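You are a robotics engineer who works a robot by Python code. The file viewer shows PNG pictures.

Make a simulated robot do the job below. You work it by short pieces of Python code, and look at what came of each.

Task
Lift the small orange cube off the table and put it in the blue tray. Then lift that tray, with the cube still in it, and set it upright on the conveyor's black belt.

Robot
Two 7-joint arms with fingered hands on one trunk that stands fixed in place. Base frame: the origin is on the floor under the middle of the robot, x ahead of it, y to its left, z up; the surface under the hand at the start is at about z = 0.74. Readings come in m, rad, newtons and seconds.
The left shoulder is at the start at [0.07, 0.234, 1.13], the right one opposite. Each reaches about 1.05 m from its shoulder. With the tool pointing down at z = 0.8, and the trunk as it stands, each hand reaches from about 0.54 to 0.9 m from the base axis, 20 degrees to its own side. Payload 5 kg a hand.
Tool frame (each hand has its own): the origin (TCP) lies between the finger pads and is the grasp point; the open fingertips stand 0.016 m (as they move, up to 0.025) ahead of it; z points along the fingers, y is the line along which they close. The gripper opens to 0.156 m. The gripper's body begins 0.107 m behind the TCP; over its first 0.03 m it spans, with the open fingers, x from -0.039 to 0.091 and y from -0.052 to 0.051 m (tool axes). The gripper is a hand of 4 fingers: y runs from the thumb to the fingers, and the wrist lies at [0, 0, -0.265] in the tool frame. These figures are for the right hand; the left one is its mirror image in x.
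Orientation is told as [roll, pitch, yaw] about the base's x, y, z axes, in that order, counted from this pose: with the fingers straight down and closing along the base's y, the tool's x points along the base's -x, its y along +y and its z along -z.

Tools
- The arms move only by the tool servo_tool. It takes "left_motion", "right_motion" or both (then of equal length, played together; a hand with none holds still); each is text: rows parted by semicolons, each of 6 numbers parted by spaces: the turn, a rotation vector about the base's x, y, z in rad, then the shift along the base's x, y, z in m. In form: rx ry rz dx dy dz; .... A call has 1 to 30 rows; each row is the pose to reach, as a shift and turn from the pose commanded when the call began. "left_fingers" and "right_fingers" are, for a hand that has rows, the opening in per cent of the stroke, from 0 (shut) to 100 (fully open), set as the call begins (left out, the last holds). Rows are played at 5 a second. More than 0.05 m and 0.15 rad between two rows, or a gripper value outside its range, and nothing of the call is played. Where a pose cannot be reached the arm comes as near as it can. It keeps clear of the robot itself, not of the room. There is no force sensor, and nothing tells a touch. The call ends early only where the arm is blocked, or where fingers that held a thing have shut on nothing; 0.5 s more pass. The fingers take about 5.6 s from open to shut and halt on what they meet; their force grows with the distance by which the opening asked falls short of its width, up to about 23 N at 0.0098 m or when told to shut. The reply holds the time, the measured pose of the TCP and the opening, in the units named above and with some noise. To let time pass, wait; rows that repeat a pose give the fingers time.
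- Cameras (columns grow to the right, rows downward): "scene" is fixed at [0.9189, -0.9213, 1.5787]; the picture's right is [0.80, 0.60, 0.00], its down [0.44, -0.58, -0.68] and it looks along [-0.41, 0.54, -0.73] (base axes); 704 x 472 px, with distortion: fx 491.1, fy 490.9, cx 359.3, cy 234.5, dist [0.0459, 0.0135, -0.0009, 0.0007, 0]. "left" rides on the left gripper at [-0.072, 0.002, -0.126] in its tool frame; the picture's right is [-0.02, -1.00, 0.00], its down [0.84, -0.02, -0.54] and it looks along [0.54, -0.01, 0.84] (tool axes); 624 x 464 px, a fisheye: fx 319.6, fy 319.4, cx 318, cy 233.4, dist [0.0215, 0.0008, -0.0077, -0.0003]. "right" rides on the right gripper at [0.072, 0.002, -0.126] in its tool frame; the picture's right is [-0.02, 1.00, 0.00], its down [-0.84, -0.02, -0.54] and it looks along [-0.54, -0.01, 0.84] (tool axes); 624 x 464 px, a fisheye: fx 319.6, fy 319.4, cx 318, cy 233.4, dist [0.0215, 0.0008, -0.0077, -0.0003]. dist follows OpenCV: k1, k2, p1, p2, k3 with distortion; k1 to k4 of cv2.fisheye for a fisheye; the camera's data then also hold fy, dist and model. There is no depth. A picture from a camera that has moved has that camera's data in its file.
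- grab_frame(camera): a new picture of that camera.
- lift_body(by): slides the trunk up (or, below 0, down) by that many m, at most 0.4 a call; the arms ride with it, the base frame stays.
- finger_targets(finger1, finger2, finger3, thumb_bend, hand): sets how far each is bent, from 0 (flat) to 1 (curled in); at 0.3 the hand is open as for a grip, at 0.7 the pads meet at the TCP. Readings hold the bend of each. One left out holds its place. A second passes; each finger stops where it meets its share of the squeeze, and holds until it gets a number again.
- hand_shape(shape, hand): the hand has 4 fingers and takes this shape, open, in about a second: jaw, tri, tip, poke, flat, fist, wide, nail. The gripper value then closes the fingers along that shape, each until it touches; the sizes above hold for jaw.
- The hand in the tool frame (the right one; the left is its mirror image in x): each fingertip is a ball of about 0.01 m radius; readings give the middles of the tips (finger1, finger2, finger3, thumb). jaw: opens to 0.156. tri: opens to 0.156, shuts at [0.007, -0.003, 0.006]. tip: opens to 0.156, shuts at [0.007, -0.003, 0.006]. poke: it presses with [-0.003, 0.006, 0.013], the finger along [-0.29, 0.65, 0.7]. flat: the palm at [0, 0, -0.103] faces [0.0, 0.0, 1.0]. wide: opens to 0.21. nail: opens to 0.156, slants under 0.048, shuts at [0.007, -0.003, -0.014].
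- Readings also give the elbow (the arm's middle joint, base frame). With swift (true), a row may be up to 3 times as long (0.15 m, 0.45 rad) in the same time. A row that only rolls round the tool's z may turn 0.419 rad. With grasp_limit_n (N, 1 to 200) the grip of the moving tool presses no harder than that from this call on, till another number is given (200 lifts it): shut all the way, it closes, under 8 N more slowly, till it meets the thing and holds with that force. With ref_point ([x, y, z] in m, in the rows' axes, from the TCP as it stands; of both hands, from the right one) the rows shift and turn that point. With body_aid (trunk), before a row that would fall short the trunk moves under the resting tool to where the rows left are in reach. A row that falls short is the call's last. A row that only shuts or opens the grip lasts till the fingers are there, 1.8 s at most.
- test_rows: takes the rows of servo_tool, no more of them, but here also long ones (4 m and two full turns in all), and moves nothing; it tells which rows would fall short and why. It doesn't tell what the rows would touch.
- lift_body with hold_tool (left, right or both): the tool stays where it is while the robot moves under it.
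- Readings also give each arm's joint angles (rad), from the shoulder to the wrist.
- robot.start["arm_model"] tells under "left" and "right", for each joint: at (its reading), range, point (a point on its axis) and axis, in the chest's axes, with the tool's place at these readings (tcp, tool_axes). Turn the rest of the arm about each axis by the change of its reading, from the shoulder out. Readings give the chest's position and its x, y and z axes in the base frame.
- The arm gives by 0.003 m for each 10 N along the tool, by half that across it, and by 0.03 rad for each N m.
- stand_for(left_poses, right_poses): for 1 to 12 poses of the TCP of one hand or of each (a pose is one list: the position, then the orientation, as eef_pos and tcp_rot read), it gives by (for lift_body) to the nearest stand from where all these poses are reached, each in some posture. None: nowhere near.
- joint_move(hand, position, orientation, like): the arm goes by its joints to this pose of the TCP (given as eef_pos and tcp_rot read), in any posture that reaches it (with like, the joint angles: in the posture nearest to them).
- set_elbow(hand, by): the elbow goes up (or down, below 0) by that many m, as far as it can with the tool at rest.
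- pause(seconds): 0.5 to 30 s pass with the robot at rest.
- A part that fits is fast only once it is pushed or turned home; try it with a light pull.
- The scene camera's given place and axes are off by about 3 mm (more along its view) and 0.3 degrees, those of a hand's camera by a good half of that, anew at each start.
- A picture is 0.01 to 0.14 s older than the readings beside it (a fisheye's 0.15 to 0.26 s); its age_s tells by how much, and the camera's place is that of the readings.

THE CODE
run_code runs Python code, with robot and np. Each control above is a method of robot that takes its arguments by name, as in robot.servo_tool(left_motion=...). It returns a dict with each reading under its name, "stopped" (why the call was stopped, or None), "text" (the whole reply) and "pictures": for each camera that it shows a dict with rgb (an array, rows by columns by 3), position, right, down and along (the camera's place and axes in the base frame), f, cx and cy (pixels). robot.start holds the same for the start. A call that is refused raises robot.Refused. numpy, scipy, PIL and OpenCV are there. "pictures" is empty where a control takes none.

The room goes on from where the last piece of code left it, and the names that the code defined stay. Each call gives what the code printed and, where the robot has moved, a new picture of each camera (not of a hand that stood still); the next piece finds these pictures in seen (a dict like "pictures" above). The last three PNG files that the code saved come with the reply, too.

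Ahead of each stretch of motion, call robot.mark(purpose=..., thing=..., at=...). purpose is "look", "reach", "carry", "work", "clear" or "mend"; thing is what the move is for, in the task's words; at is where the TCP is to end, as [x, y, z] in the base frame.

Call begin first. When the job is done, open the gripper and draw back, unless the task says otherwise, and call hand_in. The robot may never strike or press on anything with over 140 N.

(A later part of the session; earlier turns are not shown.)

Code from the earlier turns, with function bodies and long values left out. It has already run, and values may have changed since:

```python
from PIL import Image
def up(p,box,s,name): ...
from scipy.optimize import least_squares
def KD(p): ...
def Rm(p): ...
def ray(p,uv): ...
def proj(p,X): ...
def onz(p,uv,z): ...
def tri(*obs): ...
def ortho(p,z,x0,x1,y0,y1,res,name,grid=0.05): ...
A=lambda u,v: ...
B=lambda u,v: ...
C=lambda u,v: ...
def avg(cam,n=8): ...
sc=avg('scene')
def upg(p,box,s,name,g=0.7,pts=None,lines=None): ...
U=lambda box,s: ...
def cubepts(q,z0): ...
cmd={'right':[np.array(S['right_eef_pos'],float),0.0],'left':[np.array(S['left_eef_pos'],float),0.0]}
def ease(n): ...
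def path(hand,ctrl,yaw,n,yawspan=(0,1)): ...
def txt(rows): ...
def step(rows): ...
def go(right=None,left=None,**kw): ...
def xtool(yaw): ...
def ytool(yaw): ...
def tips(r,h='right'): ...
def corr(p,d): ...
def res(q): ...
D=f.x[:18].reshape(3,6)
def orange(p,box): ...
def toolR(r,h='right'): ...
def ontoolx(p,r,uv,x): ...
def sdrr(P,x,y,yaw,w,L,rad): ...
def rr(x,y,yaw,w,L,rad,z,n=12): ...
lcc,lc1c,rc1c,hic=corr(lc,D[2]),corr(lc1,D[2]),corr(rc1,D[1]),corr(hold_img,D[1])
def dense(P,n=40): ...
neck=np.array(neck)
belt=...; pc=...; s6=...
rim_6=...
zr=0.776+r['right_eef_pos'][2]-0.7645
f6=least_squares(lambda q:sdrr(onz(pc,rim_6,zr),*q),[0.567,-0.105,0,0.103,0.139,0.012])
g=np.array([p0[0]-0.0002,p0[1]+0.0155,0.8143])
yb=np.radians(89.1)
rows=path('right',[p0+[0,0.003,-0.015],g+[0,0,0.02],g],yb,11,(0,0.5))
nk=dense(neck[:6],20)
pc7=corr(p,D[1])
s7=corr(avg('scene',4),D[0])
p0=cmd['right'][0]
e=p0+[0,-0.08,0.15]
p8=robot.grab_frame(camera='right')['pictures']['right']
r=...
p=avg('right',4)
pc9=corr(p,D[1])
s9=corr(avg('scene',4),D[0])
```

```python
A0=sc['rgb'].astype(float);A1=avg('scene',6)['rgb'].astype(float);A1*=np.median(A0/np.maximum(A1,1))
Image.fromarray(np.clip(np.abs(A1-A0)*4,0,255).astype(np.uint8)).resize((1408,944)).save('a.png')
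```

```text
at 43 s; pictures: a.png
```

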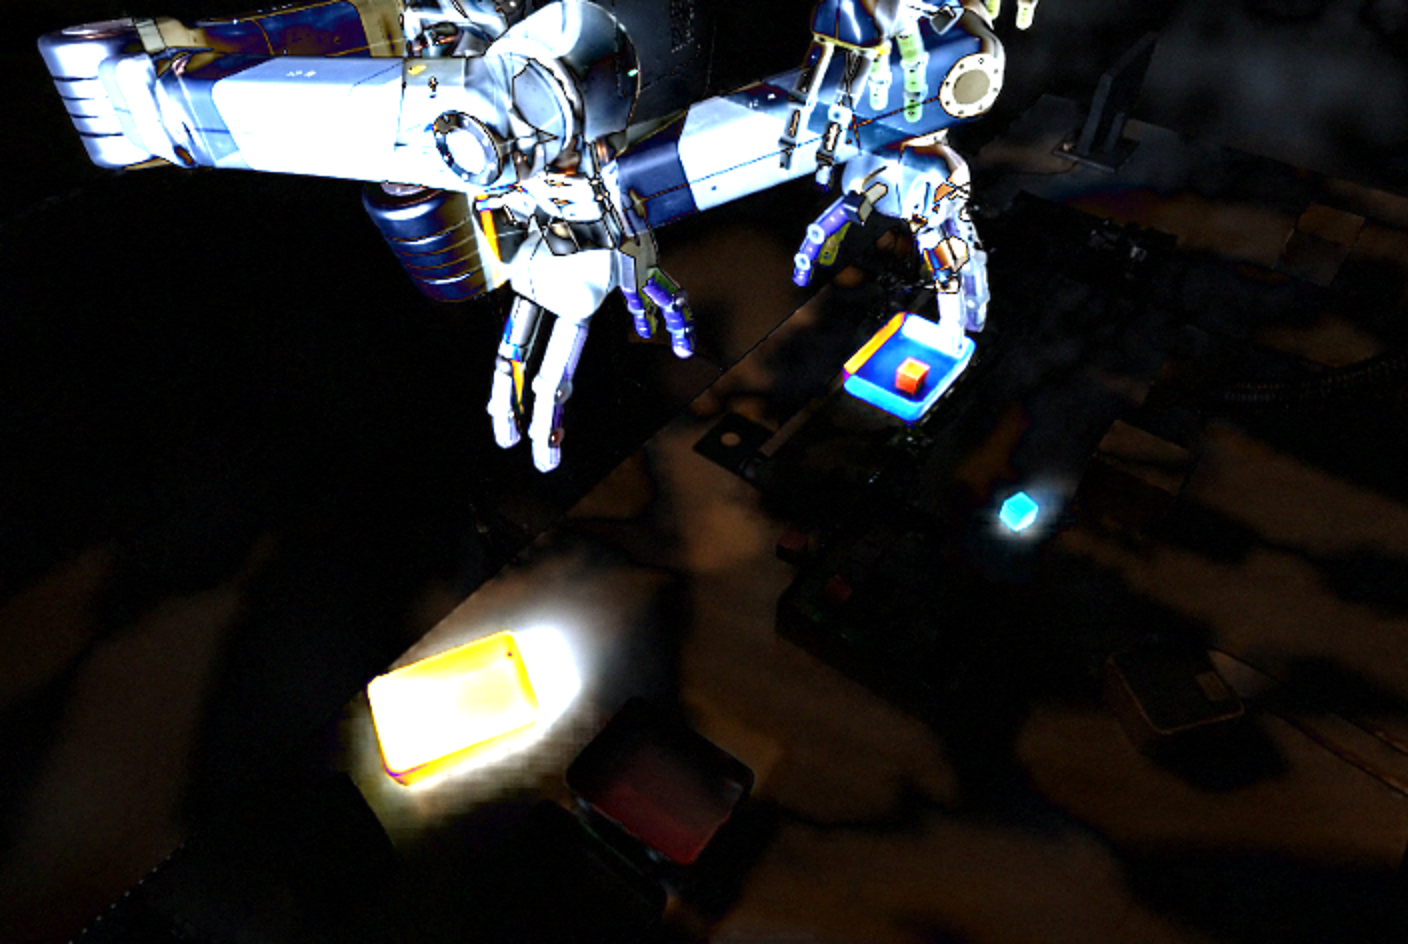

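Request:
hand_in()

```text
Handed in.
```

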